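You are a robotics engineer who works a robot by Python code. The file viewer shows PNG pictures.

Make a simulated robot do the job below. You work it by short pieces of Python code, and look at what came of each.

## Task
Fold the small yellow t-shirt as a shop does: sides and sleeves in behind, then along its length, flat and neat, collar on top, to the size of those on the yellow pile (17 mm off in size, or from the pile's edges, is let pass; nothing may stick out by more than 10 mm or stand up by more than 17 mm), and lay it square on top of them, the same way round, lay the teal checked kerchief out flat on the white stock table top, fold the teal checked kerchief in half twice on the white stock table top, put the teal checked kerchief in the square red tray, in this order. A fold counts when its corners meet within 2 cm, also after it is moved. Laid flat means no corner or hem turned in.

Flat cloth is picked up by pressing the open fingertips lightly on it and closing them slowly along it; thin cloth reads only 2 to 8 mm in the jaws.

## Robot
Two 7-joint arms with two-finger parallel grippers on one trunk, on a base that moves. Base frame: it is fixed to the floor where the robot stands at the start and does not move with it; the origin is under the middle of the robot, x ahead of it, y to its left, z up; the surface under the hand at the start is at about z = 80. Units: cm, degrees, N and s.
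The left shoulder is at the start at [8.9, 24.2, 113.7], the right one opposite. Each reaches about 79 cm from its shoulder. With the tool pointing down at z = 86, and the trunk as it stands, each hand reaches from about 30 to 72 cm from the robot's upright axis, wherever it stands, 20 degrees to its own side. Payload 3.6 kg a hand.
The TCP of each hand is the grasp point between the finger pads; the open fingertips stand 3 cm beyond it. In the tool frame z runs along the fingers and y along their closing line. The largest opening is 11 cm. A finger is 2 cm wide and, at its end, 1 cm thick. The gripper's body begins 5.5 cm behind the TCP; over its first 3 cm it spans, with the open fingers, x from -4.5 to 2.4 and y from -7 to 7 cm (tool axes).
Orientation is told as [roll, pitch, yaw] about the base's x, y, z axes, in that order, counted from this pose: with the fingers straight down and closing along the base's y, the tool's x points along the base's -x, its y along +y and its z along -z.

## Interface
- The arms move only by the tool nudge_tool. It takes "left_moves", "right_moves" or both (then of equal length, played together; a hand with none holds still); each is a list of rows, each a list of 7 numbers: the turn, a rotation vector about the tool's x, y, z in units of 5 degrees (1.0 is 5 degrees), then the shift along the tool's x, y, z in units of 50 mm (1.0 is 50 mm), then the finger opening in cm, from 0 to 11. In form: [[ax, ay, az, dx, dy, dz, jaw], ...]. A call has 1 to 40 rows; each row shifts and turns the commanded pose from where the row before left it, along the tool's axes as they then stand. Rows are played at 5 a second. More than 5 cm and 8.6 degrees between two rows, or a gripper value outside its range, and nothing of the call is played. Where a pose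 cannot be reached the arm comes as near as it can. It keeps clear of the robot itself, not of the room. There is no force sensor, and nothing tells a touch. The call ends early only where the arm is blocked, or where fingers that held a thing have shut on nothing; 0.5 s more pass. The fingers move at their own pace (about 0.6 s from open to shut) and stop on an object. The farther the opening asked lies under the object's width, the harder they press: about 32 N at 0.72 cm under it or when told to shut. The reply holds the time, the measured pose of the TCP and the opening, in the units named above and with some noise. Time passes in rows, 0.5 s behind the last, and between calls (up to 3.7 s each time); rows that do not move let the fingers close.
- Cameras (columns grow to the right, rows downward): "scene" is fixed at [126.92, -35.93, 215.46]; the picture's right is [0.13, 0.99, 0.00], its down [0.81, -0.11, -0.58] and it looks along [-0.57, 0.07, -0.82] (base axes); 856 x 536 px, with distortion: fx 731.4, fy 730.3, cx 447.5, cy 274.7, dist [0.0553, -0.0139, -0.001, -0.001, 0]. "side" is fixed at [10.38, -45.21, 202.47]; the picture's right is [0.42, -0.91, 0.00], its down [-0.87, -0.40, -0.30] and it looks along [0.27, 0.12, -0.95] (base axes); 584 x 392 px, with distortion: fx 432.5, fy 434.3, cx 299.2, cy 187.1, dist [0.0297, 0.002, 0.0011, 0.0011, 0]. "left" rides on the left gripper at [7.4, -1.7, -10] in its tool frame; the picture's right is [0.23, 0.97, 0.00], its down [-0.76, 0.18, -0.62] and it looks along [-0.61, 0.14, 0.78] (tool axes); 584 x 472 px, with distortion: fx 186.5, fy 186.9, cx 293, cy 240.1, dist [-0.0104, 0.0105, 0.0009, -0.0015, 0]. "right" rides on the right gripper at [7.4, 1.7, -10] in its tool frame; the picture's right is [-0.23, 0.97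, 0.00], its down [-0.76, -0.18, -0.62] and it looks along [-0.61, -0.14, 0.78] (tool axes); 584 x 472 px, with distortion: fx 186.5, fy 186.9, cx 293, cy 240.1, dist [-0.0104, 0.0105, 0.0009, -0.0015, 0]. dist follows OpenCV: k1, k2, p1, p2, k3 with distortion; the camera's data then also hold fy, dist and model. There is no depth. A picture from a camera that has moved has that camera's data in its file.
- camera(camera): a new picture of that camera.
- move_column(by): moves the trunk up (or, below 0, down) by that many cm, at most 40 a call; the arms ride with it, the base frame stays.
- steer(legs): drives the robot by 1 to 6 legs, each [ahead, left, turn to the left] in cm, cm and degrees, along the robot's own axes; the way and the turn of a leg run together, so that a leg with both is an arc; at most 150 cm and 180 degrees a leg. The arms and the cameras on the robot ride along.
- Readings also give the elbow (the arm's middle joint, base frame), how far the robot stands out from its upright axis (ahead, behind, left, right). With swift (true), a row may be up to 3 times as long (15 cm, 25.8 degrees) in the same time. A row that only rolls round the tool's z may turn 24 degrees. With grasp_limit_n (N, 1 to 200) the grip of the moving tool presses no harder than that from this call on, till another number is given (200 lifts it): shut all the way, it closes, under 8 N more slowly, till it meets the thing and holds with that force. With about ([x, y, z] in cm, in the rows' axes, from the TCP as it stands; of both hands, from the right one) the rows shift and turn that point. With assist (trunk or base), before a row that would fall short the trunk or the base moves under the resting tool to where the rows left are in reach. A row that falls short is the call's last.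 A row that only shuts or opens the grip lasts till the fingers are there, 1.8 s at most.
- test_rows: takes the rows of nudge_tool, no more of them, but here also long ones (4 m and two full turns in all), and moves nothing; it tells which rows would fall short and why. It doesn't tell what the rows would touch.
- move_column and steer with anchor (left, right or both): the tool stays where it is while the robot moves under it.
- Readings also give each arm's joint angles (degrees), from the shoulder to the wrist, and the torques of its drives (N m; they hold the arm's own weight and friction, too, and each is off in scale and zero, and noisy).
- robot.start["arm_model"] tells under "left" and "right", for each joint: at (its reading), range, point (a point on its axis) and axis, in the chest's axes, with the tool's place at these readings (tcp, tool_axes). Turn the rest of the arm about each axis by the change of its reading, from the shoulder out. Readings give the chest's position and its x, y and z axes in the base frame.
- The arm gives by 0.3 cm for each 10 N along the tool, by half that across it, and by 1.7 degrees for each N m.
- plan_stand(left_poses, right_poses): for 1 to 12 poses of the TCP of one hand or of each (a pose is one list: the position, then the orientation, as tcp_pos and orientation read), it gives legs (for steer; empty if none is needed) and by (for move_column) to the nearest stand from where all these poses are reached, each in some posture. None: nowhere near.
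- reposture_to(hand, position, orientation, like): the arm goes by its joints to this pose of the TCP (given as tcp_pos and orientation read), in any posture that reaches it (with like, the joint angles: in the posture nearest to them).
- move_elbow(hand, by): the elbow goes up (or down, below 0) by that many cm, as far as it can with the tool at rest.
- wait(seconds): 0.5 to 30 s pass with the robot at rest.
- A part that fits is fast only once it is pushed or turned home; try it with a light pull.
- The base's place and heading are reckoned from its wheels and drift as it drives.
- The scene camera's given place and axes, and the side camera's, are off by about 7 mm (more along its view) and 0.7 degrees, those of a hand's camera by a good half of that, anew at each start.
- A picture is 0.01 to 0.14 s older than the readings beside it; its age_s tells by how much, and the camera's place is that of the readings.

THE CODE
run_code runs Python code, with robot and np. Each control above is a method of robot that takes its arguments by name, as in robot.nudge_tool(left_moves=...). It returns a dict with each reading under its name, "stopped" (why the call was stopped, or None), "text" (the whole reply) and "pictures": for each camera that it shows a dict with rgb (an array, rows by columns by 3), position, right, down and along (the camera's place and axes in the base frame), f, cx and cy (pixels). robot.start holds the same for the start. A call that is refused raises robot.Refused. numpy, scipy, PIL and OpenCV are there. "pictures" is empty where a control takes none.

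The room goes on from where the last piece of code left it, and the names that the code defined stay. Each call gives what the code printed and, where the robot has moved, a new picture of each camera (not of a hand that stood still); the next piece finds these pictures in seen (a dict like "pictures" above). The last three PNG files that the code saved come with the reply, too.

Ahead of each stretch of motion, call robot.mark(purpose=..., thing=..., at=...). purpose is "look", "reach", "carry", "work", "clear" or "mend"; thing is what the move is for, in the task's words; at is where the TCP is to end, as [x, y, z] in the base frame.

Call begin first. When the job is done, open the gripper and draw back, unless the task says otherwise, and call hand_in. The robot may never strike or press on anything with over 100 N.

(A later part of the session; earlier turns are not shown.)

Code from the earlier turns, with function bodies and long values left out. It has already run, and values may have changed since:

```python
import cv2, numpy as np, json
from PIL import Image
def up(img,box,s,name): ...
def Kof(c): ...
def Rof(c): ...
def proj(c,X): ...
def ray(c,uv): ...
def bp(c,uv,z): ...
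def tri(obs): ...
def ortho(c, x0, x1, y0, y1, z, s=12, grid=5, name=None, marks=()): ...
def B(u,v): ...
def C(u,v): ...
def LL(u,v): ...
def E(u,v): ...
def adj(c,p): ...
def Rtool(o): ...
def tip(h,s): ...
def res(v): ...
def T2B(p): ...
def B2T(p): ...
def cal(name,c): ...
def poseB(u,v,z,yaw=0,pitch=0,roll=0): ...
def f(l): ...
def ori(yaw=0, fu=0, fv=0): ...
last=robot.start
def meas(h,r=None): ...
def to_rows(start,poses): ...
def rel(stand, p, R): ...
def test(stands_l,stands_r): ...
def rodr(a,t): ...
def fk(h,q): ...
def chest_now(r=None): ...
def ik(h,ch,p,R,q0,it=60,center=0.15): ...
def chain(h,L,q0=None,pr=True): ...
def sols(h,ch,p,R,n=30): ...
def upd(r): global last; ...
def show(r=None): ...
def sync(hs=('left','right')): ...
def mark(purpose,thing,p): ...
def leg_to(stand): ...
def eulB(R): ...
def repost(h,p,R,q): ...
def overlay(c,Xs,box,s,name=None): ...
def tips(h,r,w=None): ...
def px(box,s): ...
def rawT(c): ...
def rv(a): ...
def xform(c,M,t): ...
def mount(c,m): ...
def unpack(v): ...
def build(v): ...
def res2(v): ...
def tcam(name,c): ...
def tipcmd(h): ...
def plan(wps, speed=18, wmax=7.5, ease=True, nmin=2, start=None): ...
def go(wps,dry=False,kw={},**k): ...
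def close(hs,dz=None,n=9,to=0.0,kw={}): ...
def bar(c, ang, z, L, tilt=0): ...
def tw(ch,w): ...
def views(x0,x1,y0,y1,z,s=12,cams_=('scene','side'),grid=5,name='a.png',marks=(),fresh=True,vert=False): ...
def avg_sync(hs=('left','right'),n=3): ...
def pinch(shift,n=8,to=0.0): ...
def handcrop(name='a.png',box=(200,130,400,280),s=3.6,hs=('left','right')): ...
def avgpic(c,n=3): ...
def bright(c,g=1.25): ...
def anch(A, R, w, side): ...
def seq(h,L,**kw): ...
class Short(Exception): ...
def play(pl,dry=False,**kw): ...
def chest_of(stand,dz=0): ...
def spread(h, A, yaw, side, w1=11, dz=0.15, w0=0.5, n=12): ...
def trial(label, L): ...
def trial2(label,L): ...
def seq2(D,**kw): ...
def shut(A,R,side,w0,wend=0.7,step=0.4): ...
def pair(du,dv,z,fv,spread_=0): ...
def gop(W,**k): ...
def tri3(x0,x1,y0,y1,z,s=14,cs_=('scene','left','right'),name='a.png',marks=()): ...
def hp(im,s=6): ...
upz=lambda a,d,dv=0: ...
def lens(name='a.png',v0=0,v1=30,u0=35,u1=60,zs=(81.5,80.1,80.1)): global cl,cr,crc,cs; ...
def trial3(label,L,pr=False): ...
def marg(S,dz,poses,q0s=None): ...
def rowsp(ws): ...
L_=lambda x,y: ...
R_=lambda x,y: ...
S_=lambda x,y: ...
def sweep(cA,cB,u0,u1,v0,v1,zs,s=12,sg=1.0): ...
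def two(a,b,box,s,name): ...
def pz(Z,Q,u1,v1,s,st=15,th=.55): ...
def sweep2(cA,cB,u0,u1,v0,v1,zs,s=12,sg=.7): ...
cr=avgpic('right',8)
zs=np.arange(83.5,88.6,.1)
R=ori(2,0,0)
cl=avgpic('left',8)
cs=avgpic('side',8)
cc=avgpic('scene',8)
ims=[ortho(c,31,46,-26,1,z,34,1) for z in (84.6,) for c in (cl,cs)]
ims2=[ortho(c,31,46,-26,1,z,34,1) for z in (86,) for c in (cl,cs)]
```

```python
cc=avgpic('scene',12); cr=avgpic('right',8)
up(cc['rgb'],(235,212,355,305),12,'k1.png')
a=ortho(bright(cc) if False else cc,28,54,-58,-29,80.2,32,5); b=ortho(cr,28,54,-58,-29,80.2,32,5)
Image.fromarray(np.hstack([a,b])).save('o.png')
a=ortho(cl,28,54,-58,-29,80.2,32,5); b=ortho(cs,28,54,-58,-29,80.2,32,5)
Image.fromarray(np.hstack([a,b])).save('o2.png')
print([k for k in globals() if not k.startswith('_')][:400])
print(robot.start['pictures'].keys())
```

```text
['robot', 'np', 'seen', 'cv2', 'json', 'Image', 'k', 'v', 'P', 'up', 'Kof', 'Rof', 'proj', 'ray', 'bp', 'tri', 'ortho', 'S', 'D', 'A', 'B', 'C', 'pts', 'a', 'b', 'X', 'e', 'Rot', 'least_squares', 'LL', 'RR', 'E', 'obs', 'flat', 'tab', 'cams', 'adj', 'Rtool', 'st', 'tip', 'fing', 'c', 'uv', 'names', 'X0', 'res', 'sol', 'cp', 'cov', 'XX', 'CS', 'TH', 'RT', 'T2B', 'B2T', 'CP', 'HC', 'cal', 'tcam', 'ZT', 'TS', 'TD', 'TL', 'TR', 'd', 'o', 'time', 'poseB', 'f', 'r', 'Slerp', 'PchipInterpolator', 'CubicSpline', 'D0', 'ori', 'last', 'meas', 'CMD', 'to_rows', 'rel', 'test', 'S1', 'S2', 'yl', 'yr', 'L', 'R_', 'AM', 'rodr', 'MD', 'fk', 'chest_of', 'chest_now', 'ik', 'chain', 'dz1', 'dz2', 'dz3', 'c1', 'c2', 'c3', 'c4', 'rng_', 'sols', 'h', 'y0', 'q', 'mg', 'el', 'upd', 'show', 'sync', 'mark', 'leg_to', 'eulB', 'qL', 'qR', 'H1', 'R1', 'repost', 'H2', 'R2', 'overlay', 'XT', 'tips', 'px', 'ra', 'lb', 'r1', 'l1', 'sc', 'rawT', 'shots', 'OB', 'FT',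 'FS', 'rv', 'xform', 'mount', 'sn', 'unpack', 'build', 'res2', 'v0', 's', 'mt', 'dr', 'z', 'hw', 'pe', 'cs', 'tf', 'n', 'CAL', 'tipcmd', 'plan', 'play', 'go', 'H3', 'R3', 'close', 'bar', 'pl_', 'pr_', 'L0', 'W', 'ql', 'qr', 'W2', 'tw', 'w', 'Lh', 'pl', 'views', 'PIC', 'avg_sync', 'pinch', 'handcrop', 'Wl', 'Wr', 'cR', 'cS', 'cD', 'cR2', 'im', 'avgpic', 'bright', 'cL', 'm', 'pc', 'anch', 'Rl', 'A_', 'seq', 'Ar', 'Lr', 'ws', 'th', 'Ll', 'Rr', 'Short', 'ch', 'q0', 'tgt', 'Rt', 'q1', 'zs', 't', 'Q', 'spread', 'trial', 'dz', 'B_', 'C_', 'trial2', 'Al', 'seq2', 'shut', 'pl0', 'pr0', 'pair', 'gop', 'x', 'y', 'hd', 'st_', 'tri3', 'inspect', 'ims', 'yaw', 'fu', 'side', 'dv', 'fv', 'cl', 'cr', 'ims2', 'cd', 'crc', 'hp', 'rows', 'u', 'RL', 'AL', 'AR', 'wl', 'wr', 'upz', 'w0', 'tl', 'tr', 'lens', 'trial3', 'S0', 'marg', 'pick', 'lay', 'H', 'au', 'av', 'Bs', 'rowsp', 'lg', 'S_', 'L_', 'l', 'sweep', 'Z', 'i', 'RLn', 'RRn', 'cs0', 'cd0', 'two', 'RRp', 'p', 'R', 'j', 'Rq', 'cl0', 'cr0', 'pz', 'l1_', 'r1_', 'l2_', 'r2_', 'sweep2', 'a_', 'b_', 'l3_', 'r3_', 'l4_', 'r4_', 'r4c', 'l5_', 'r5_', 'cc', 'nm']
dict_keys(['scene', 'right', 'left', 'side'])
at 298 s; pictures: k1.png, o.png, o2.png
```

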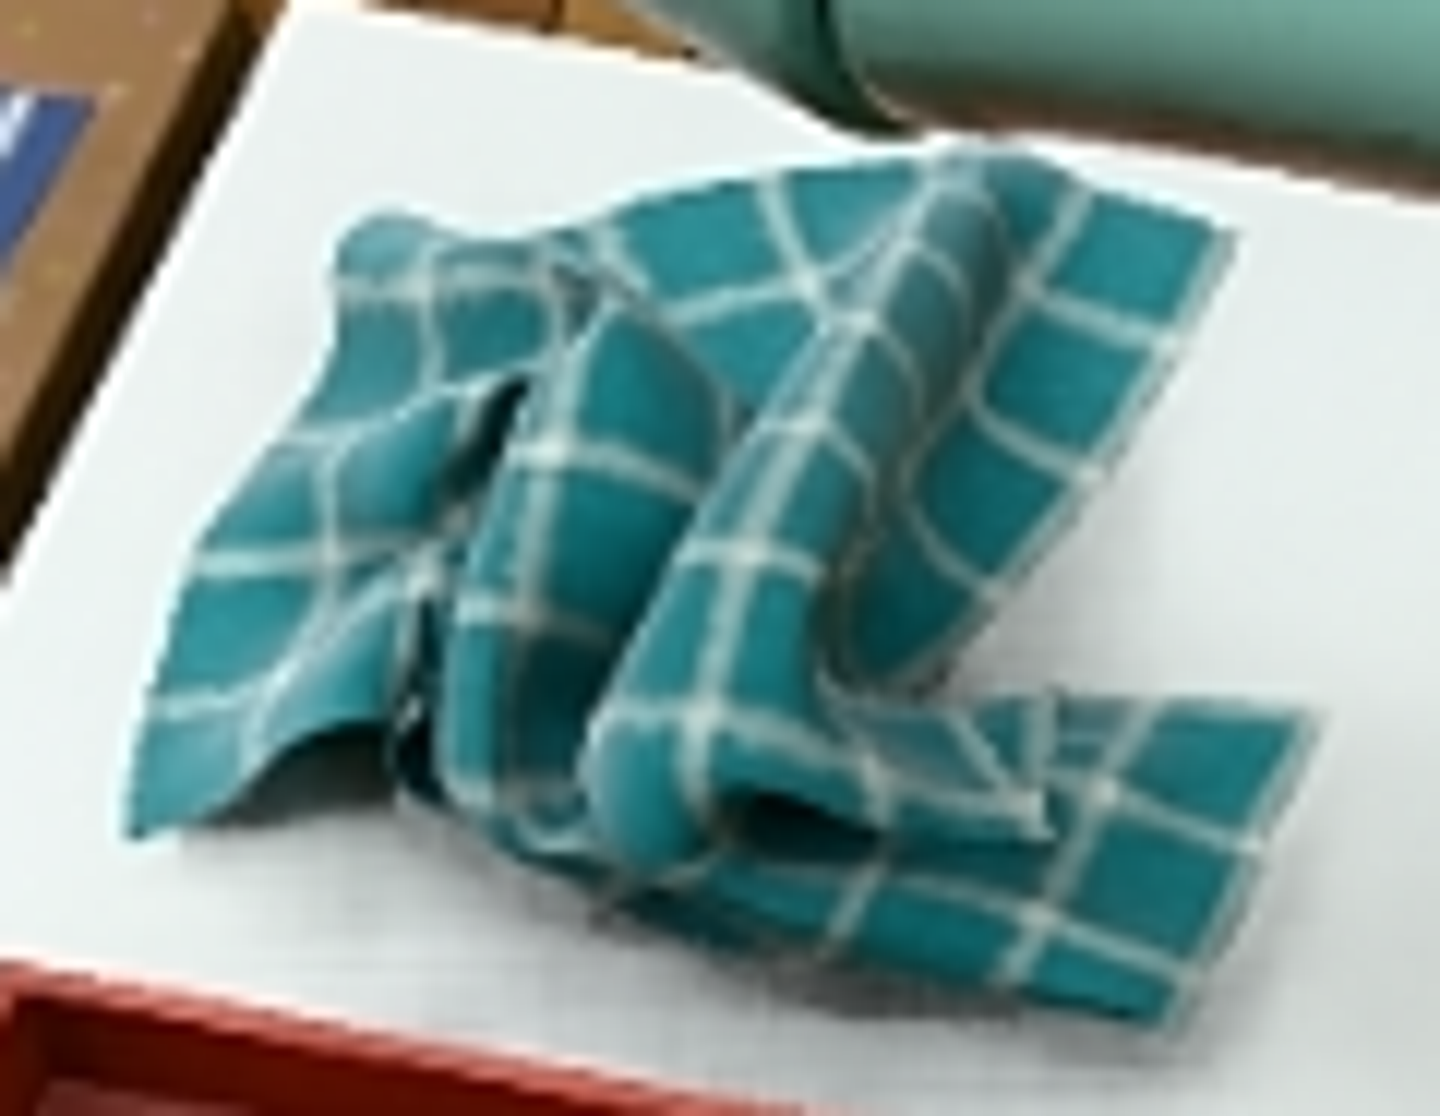

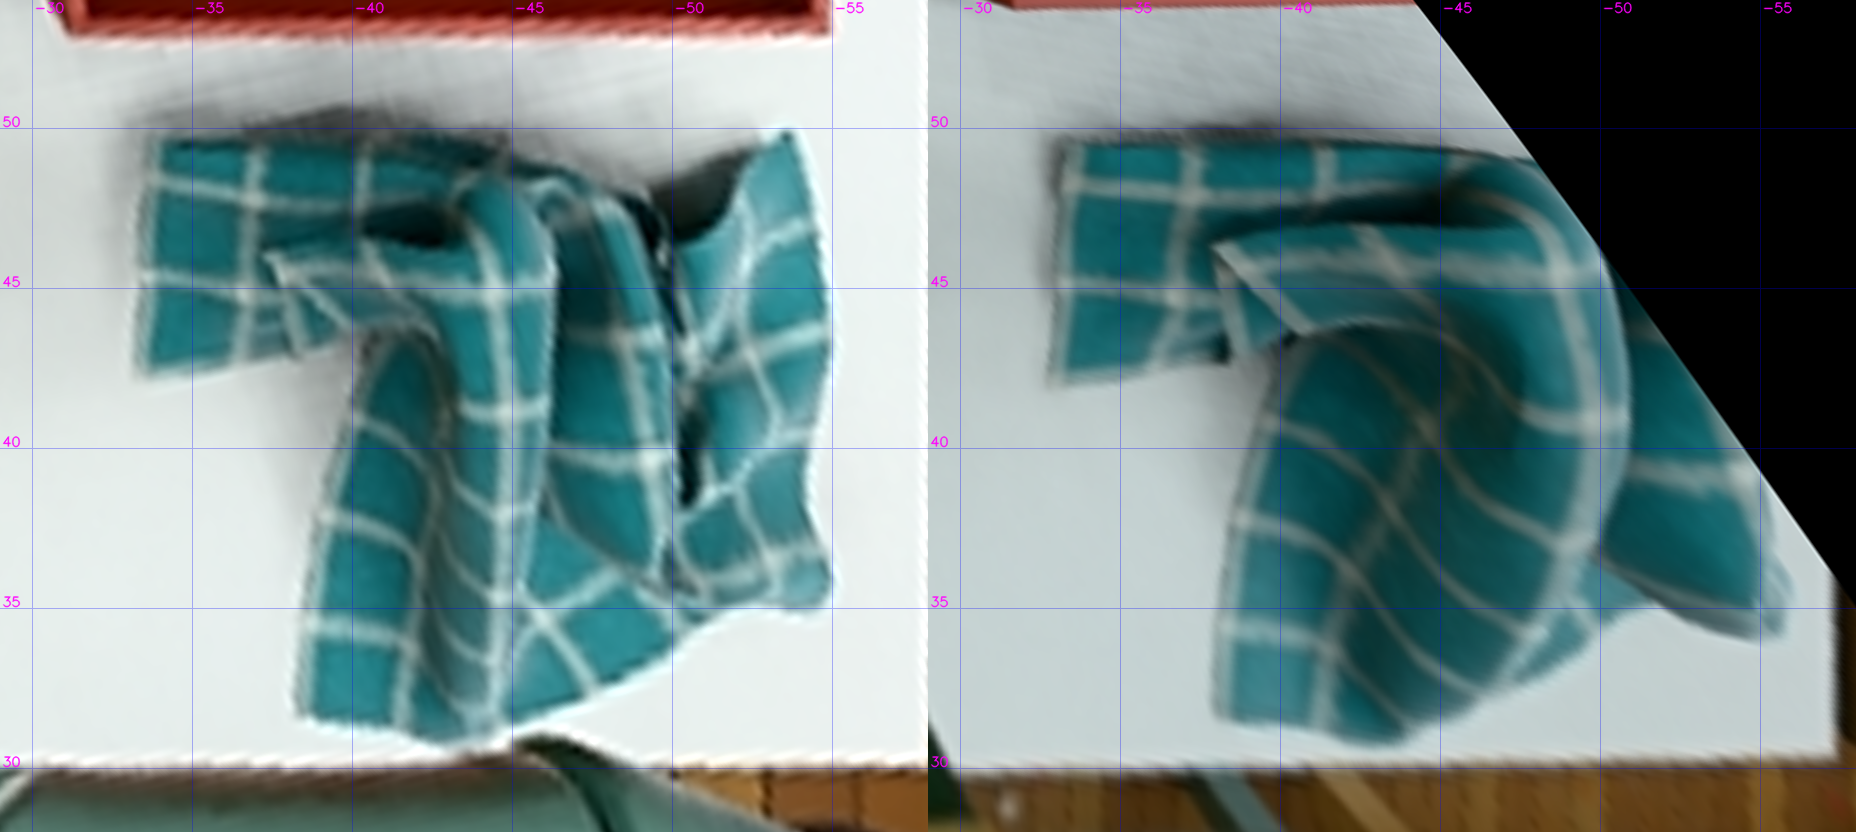

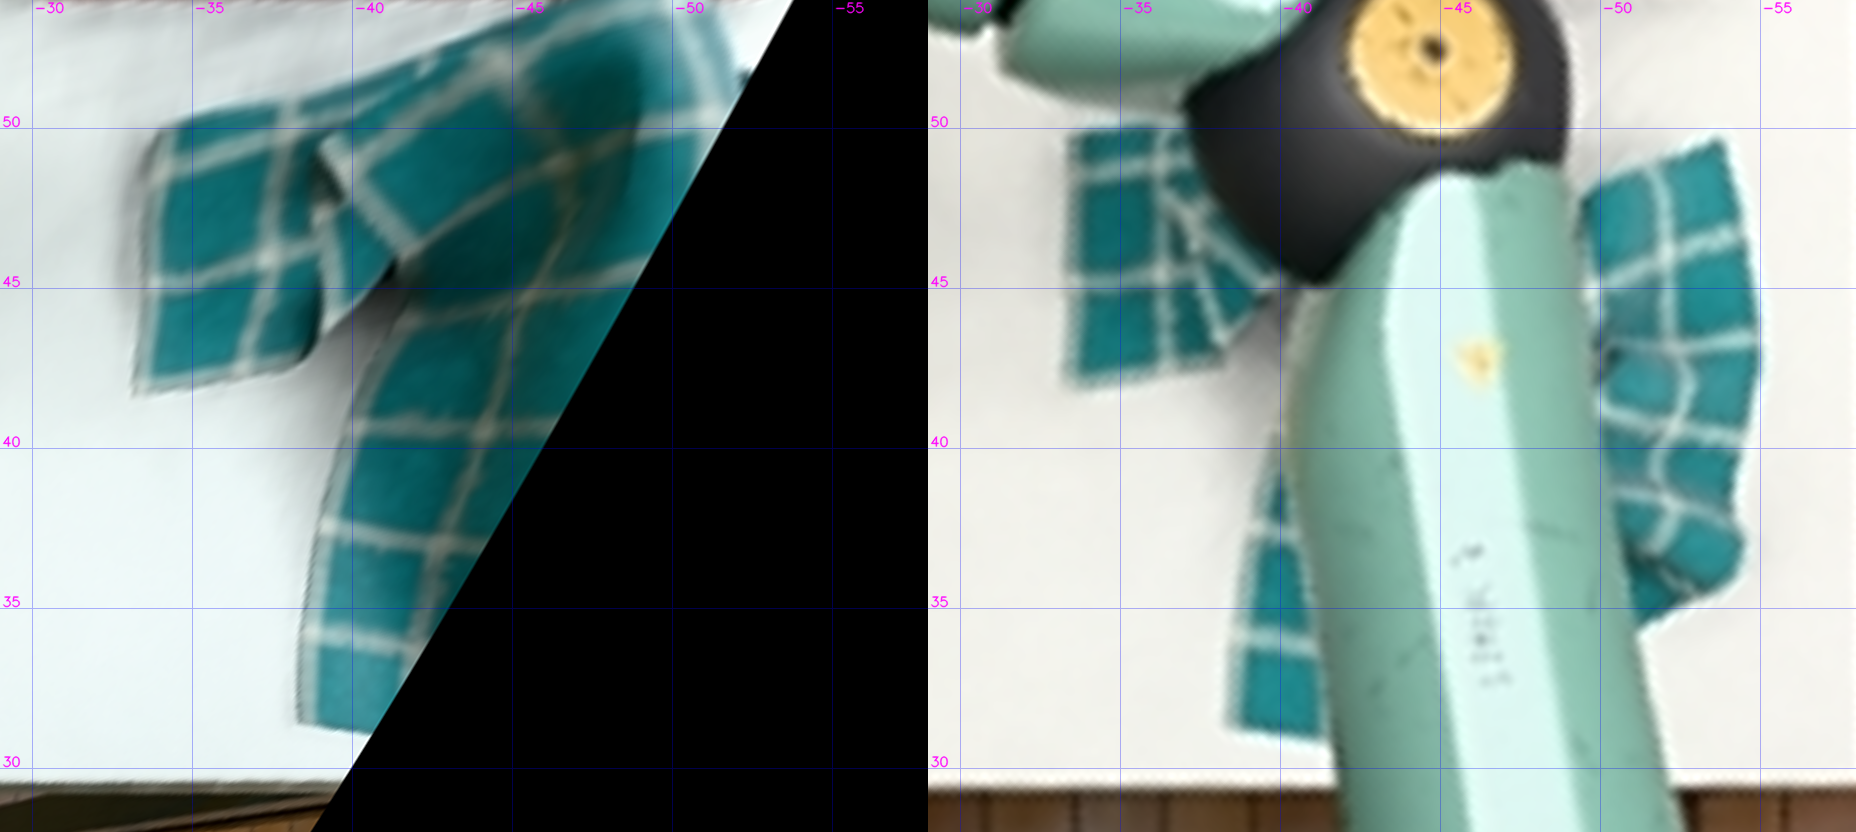

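```python
s0=tcam('side',robot.start['pictures']['side']); r0=tcam('right',robot.start['pictures']['right'])
a=ortho(s0,28,54,-58,-29,80.5,32,5); b=ortho(r0,28,54,-58,-29,80.5,32,5)
Image.fromarray(np.hstack([a,b])).save('o.png')
up(cr['rgb'],(410,85,584,245),8,'r.png')
up(cl['rgb'],(0,45,140,230),7,'l.png')
```

```text
at 298 s; pictures: o.png, r.png, l.png
```

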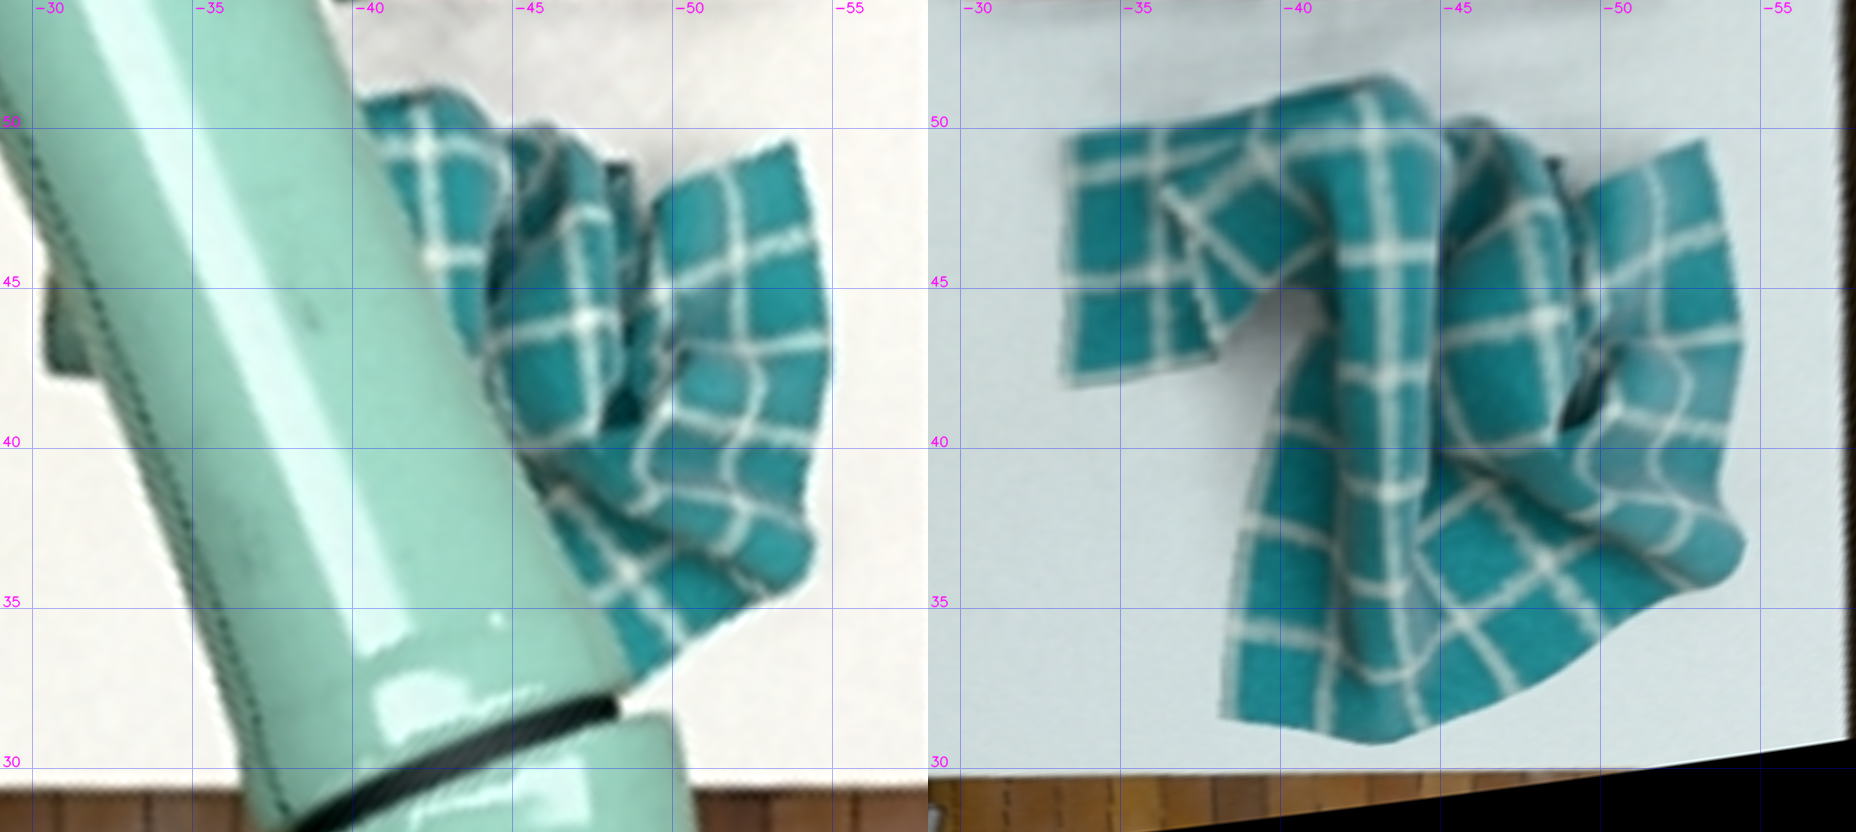

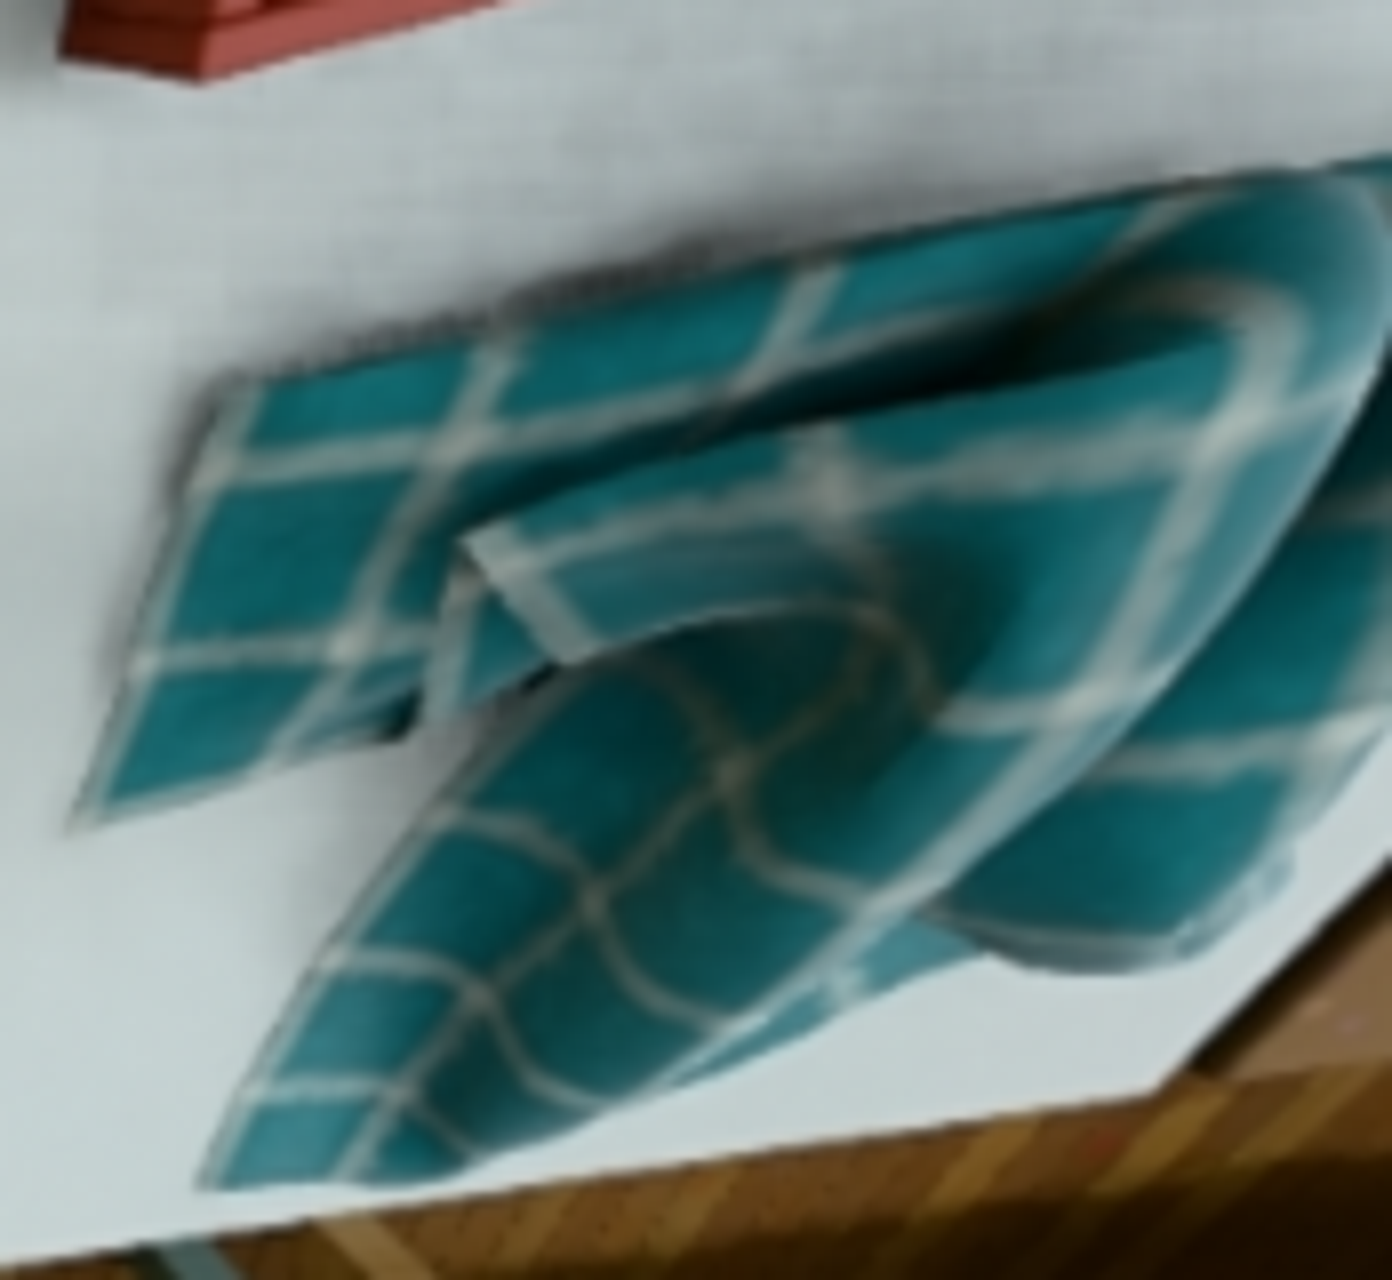

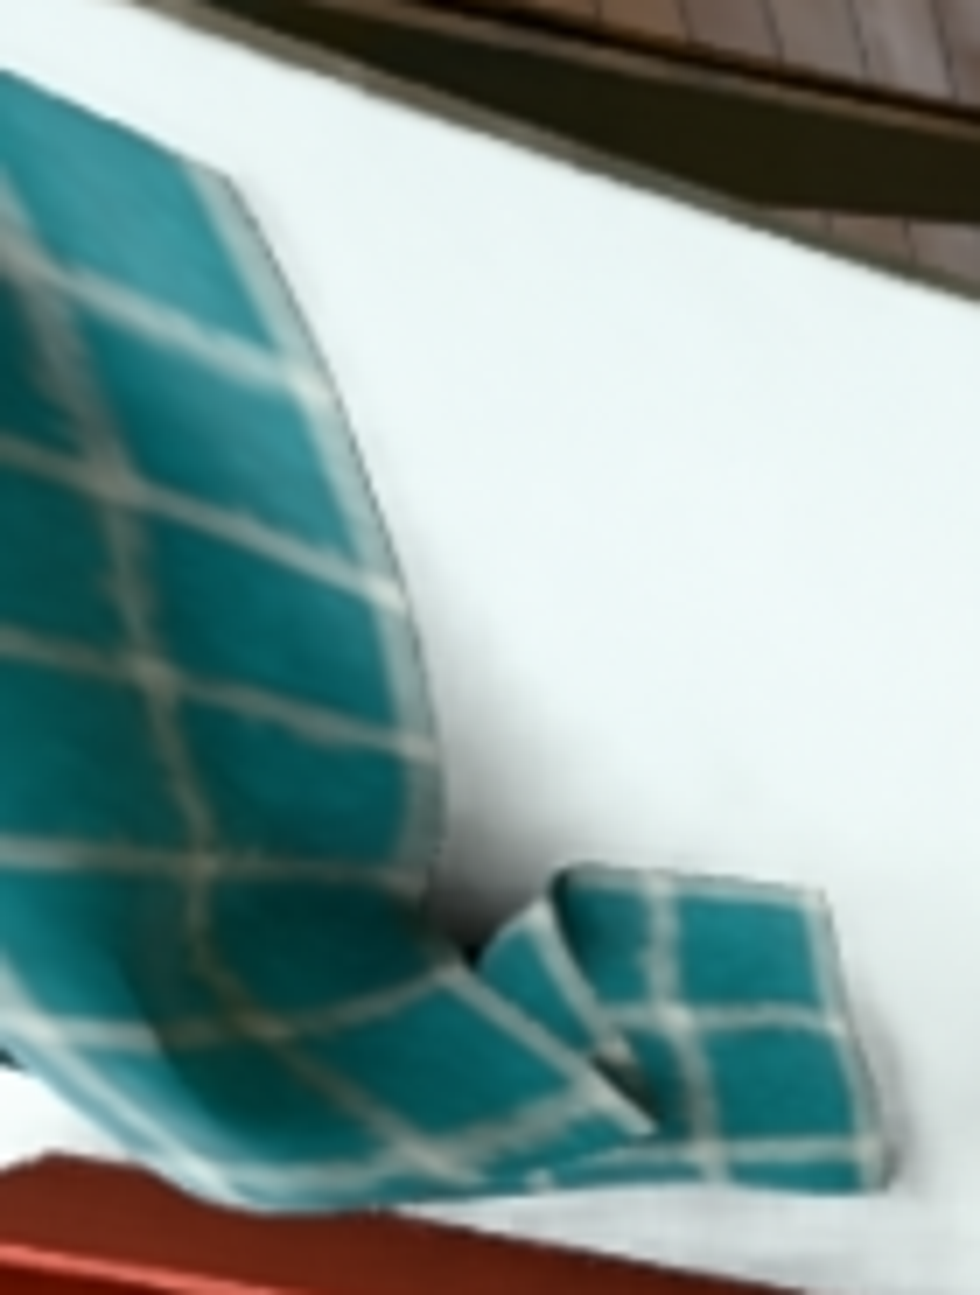

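```python
def simpath(ch,h,wps,q0,start,pr=False):
    pl=plan({h:wps},start={h:start},speed=20,ease=False)[h]
    q=np.array(q0,float);mm=[];out=[]
    for p,R,j in pl:
        q,e,mg,el=ik(h,ch,p,R,q,it=20);mm.append((mg,e));out.append(q)
    mm=np.array(mm);return q,mm[:,0].min(),mm[:,1].max(),np.array(out)
for S in [(-3.2,-27.2,18.2),(-3,-32,0),(-3,-38,0),(-3,-44,0)]:
    ch=chest_of(S,-2.9);print(S)
    for h,w in (('left',((32.5,-39.7,80),ori(-97),3.3)),('right',((47,-52,80),ori(191),3.3))):
        q=np.array(last[h+'_joint angles'],float)
        # start pose rides with the base
        t,Q,_,_=fk(h,q);p=ch[0]+ch[1]@t;R=ch[1]@Q
        q,mg,e,o=simpath(ch,h,[(np.array(w[0])+[0,0,12],w[1],w[2]),w],q,(p+3*R[:,2],R,5))
        print('  ',h,(p+3*R[:,2]).round(0),q.round(0),round(mg),round(e,2))
```

```text
(-3.2, -27.2, 18.2)
   left [33. -7. 96.] [  79.  -23.  -90.   74.  106. -117.   27.] 0 7.38
   right [ 51. -15.  94.] [  74.   83.  -77.  121.  107.  -94. -105.] 20 0.0
(-3, -32, 0)
   left [ 37. -24.  96.] [  89.   -1.  -94.  104.  110. -109.   43.] 22 0.0
   right [ 52. -38.  94.] [  80.   43.  -77.  105.  110. -112.  -95.] 27 0.0
(-3, -38, 0)
   left [ 37. -30.  96.] [  89.   10.  -95.  115.  110. -108.   43.] 24 0.0
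   right [ 52. -44.  94.] [  82.   34.  -79.  103.  110. -113.  -87.] 28 0.0
(-3, -44, 0)
   left [ 37. -36.  96.] [  89.   22.  -94.  124.  108. -109.   41.] 17 0.0
   right [ 52. -50.  94.] [  84.   24.  -81.   98.  110. -114.  -82.] 28 0.0
at 298 s; pictures: none, as the robot has not moved
```

```python
mark('reach','teal checked kerchief',(32.0,-39.7,83))
upd(robot.steer(legs=[leg_to((-3,-34,0))]));sync();show()
RLk=ori(-97);RRk=ori(191)
go({'left':[((33.0,-37.5,91),ori(-75),3.8),((32.0,-39.6,85),RLk,3.3)],'right':[((48.5,-50,91),ori(186),4),((47.4,-52.4,86),RRk,3.3)]},speed=20)
show()
cl=avgpic('left',6);cr=avgpic('right',6);cc=avgpic('scene',6)
a=ortho(cl,27,39,-45,-33,80.0,70,1);b=ortho(bright(cr),42,54,-58,-46,80.0,70,1)
Image.fromarray(np.hstack([a,b])).save('o.png')
```

```text
left tcp [ 37.04 -25.95  99.02] tip [ 37.04 -25.95  96.02] d [0. 0. 0.] dR [0. 0. 0.] w 5.02 q [109.9, 28.4, -83.0, 120.2, 140.2, -117.6, 116.0] tq [11.96, 0.95, 7.75, -1.28, 0.05, -0.05, -0.04]
right tcp [ 52.46 -39.32  97.02] tip [ 52.27 -39.25  94.03] d [0. 0. 0.] dR [0. 0. 0.] w 6.01 q [99.6, 15.3, -74.9, 78.3, 135.3, -130.5, -53.6] tq [17.14, -0.35, 6.8, 0.41, 0.06, -0.03, 0.04]
stand [ -3.1 -34. ] 0.2 chest [  5.1 -33.9 111.2] t 299.9
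left tcp [ 31.93 -39.54  88.03] tip [ 31.92 -39.53  85.03] d [-0.07  0.06  0.03] dR [0.1 0.3 0.2] w 3.23 q [81.3, 0.8, -79.1, 110.0, 123.7, -135.8, 58.4] tq [11.46, -1.79, 7.68, 2.23, 0.07, 0.01, -0.07]
right tcp [ 47.36 -52.4   88.98] tip [ 47.36 -52.41  85.98] d [-0.04 -0.   -0.02] dR [-0.   0.1 -0. ] w 3.4 q [79.0, 39.3, -63.6, 106.5, 123.8, -132.7, -80.9] tq [13.85, 0.99, 6.93, 1.34, 0.01, -0.04, 0.08]
stand [ -3.1 -34. ] 0.2 chest [  5.1 -33.9 111.1] t 303.3
at 303 s; pictures: scene, right, left, side, o.png
```

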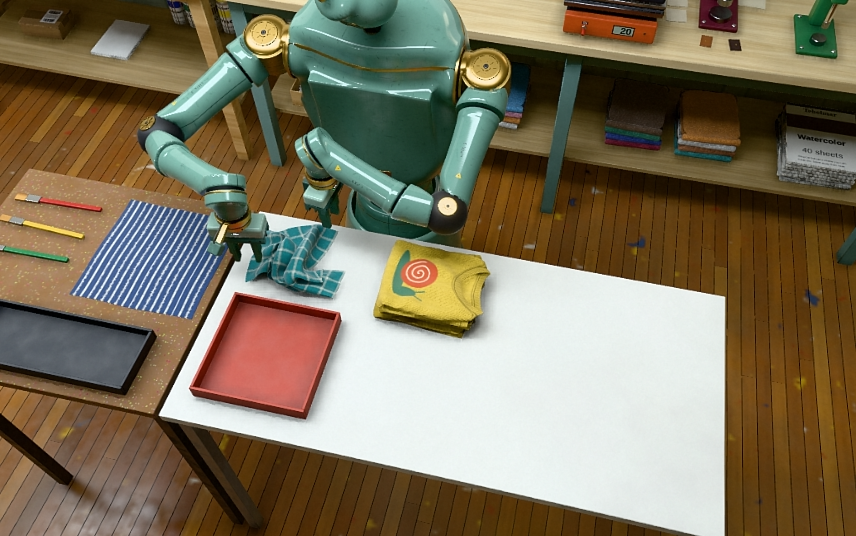

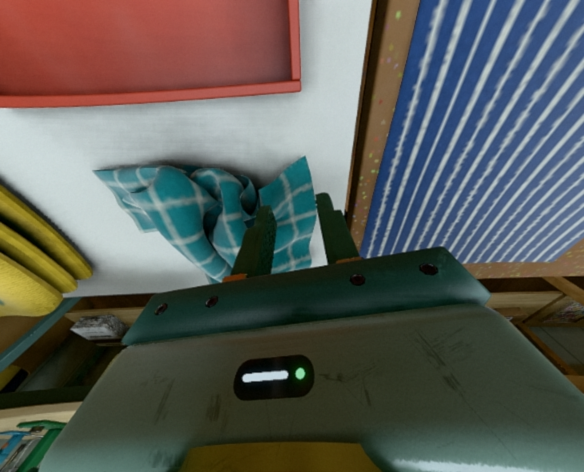

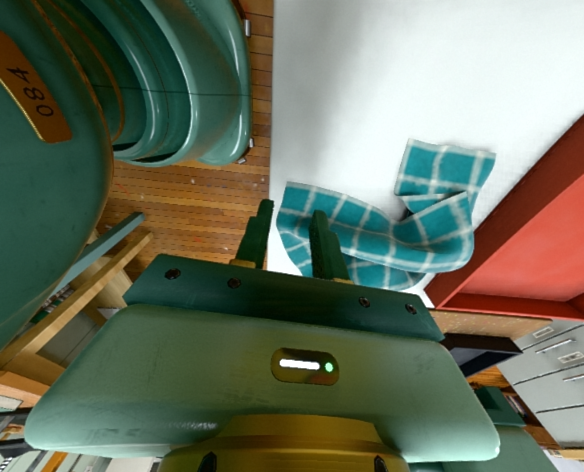

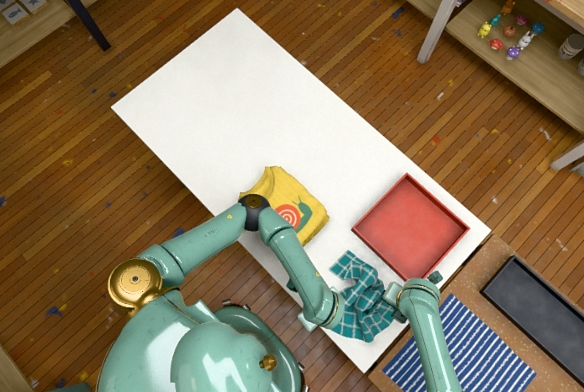

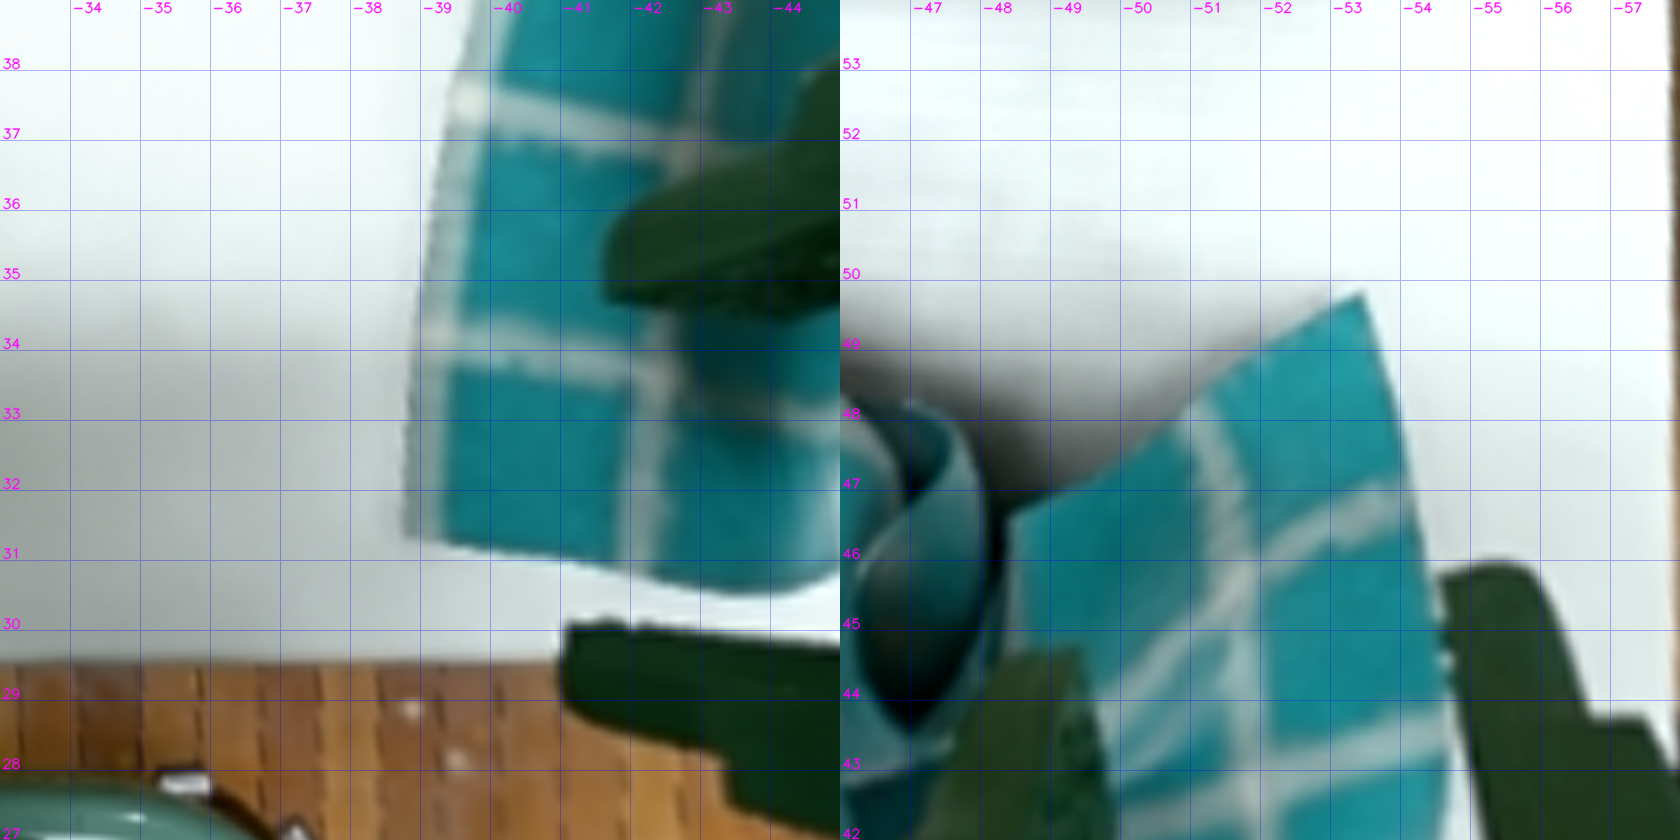

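```python
print(B2T(last['left_elbow']).round(1),B2T(last['right_elbow']).round(1))
RLk=ori(-97.5,1.5,-0.2);RRk=ori(192,-0.3,1.5)
ALk=np.array([33.4,-40.44,79.8]);ARk=np.array([47.8,-51.56,79.93])
ch=chest_now()
chain('left',[tw(ch,anch(ALk,RLk,3.1,1))]);
```

```text
[ 36.1 -11.9  99.7] [ 31.4 -75.6 101.4]
left [ 32. -40.  83.] [  81.    1.  -89.  108.  109. -121.   48.] err 0.0 mg 24 elb [ 36. -12.  99.]
at 303 s; pictures: none, as the robot has not moved
```

```python
aL=anch(ALk,RLk,3.1,1);aR=anch(ARk,RRk,3.3,-1)
go({'left':[upz(aL,1.2),aL],'right':[upz(aR,1.5),aR]},speed=8)
show()
print(B2T(last['left_elbow']).round(1))
cl=avgpic('left',4);cr=avgpic('right',4)
def hc(name='h.png',box=(200,140,390,290),s=5):
    a=np.array(Image.fromarray(cl['rgb']).crop(box).resize(((box[2]-box[0])*s,(box[3]-box[1])*s),Image.BICUBIC))
    b=np.array(Image.fromarray(bright(cr)['rgb']).crop(box).resize(((box[2]-box[0])*s,(box[3]-box[1])*s),Image.BICUBIC))
    Image.fromarray(np.hstack([a,b])).save(name)
hc()
```

```text
left tcp [ 31.74 -40.19  83.02] tip [ 31.82 -40.22  80.02] d [-0.04  0.03  0.26] dR [-0.3  0.1  0.2] w 3.2 q [71.3, 0.4, -80.3, 108.0, 111.3, -136.2, 53.6] tq [9.14, -2.86, 4.07, 1.9, 0.54, 0.47, -0.08]
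right tcp [ 48.17 -53.17  83.27] tip [ 48.15 -53.07  80.27] d [0.01 0.08 0.39] dR [ 0.3 -0.  -0.1] w 3.4 q [68.1, 38.3, -58.6, 102.3, 111.3, -126.6, -92.6] tq [9.6, 0.87, 3.88, 0.93, -0.06, 0.04, 0.04]
stand [ -3.1 -34. ] 0.2 chest [  5.  -33.8 111.2] t 304.8
[ 33.7 -12.1  94.9]
at 305 s; pictures: scene, right, left, side, h.png
```

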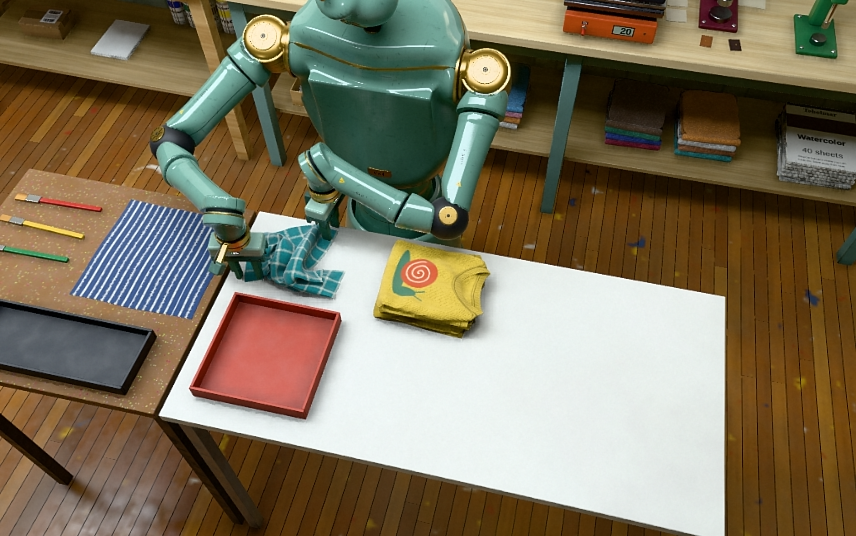

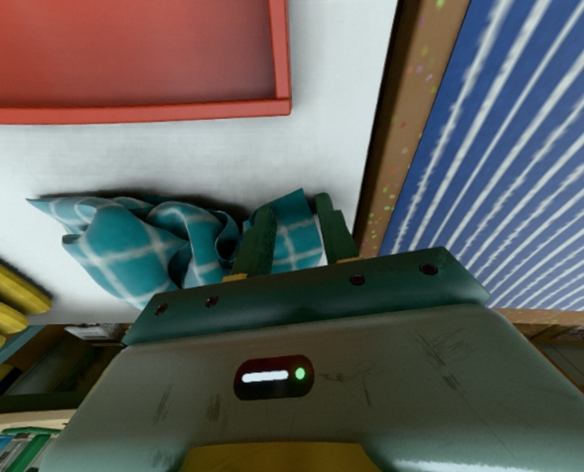

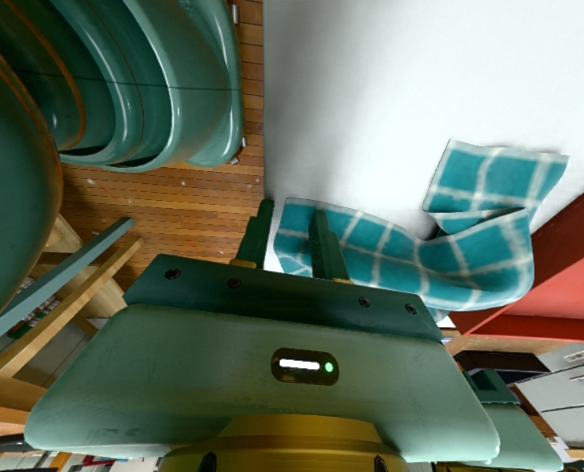

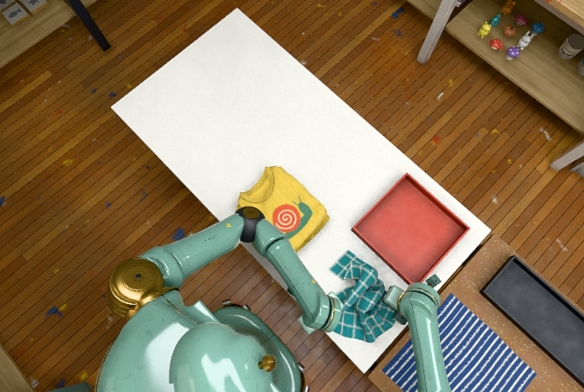

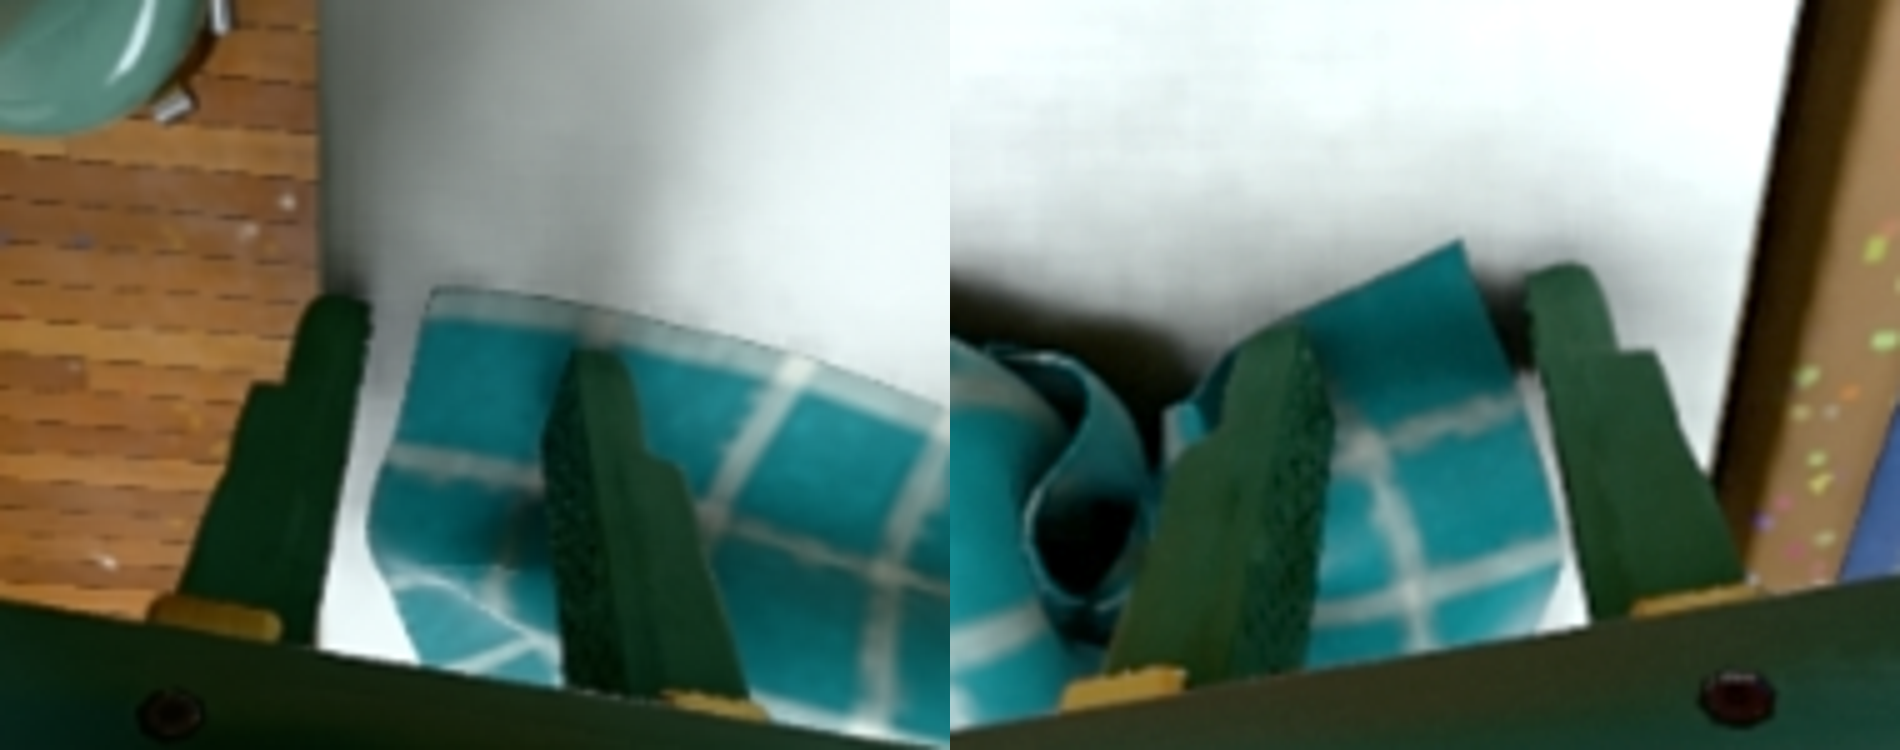

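```python
ALk[2]=79.86;ARk[2]=80.1
a=shut(ALk,RLk,1,3.1);b=shut(ARk,RRk,-1,3.3)
n=max(len(a),len(b));a=[a[0]]*(n-len(a))+a;b=[b[0]]*(n-len(b))+b
seq2({'left':a,'right':b});show()
cl=avgpic('left',4);cr=avgpic('right',4);hc()
```

```text
left tcp [ 32.83 -40.35  83.06] tip [ 32.91 -40.38  80.06] d [-0.14  0.03  0.21] dR [-0.2 -0.1 -0.1] w 0.36 q [71.6, 0.3, -79.5, 106.2, 111.0, -136.1, 51.3] tq [10.01, -0.9, 6.1, 1.27, -0.3, -0.23, -0.16]
right tcp [ 47.89 -52.    83.3 ] tip [ 47.89 -51.91  80.3 ] d [-0.   -0.02  0.21] dR [ 0.2 -0.3 -0.2] w 0.2 q [68.7, 37.1, -59.7, 103.1, 111.1, -126.6, -90.5] tq [11.81, 1.41, 5.04, 2.25, 0.18, 0.1, 0.08]
stand [ -3.1 -34. ] 0.2 chest [  5.  -33.9 111.2] t 306.6
at 307 s; pictures: scene, right, left, side, h.png
```

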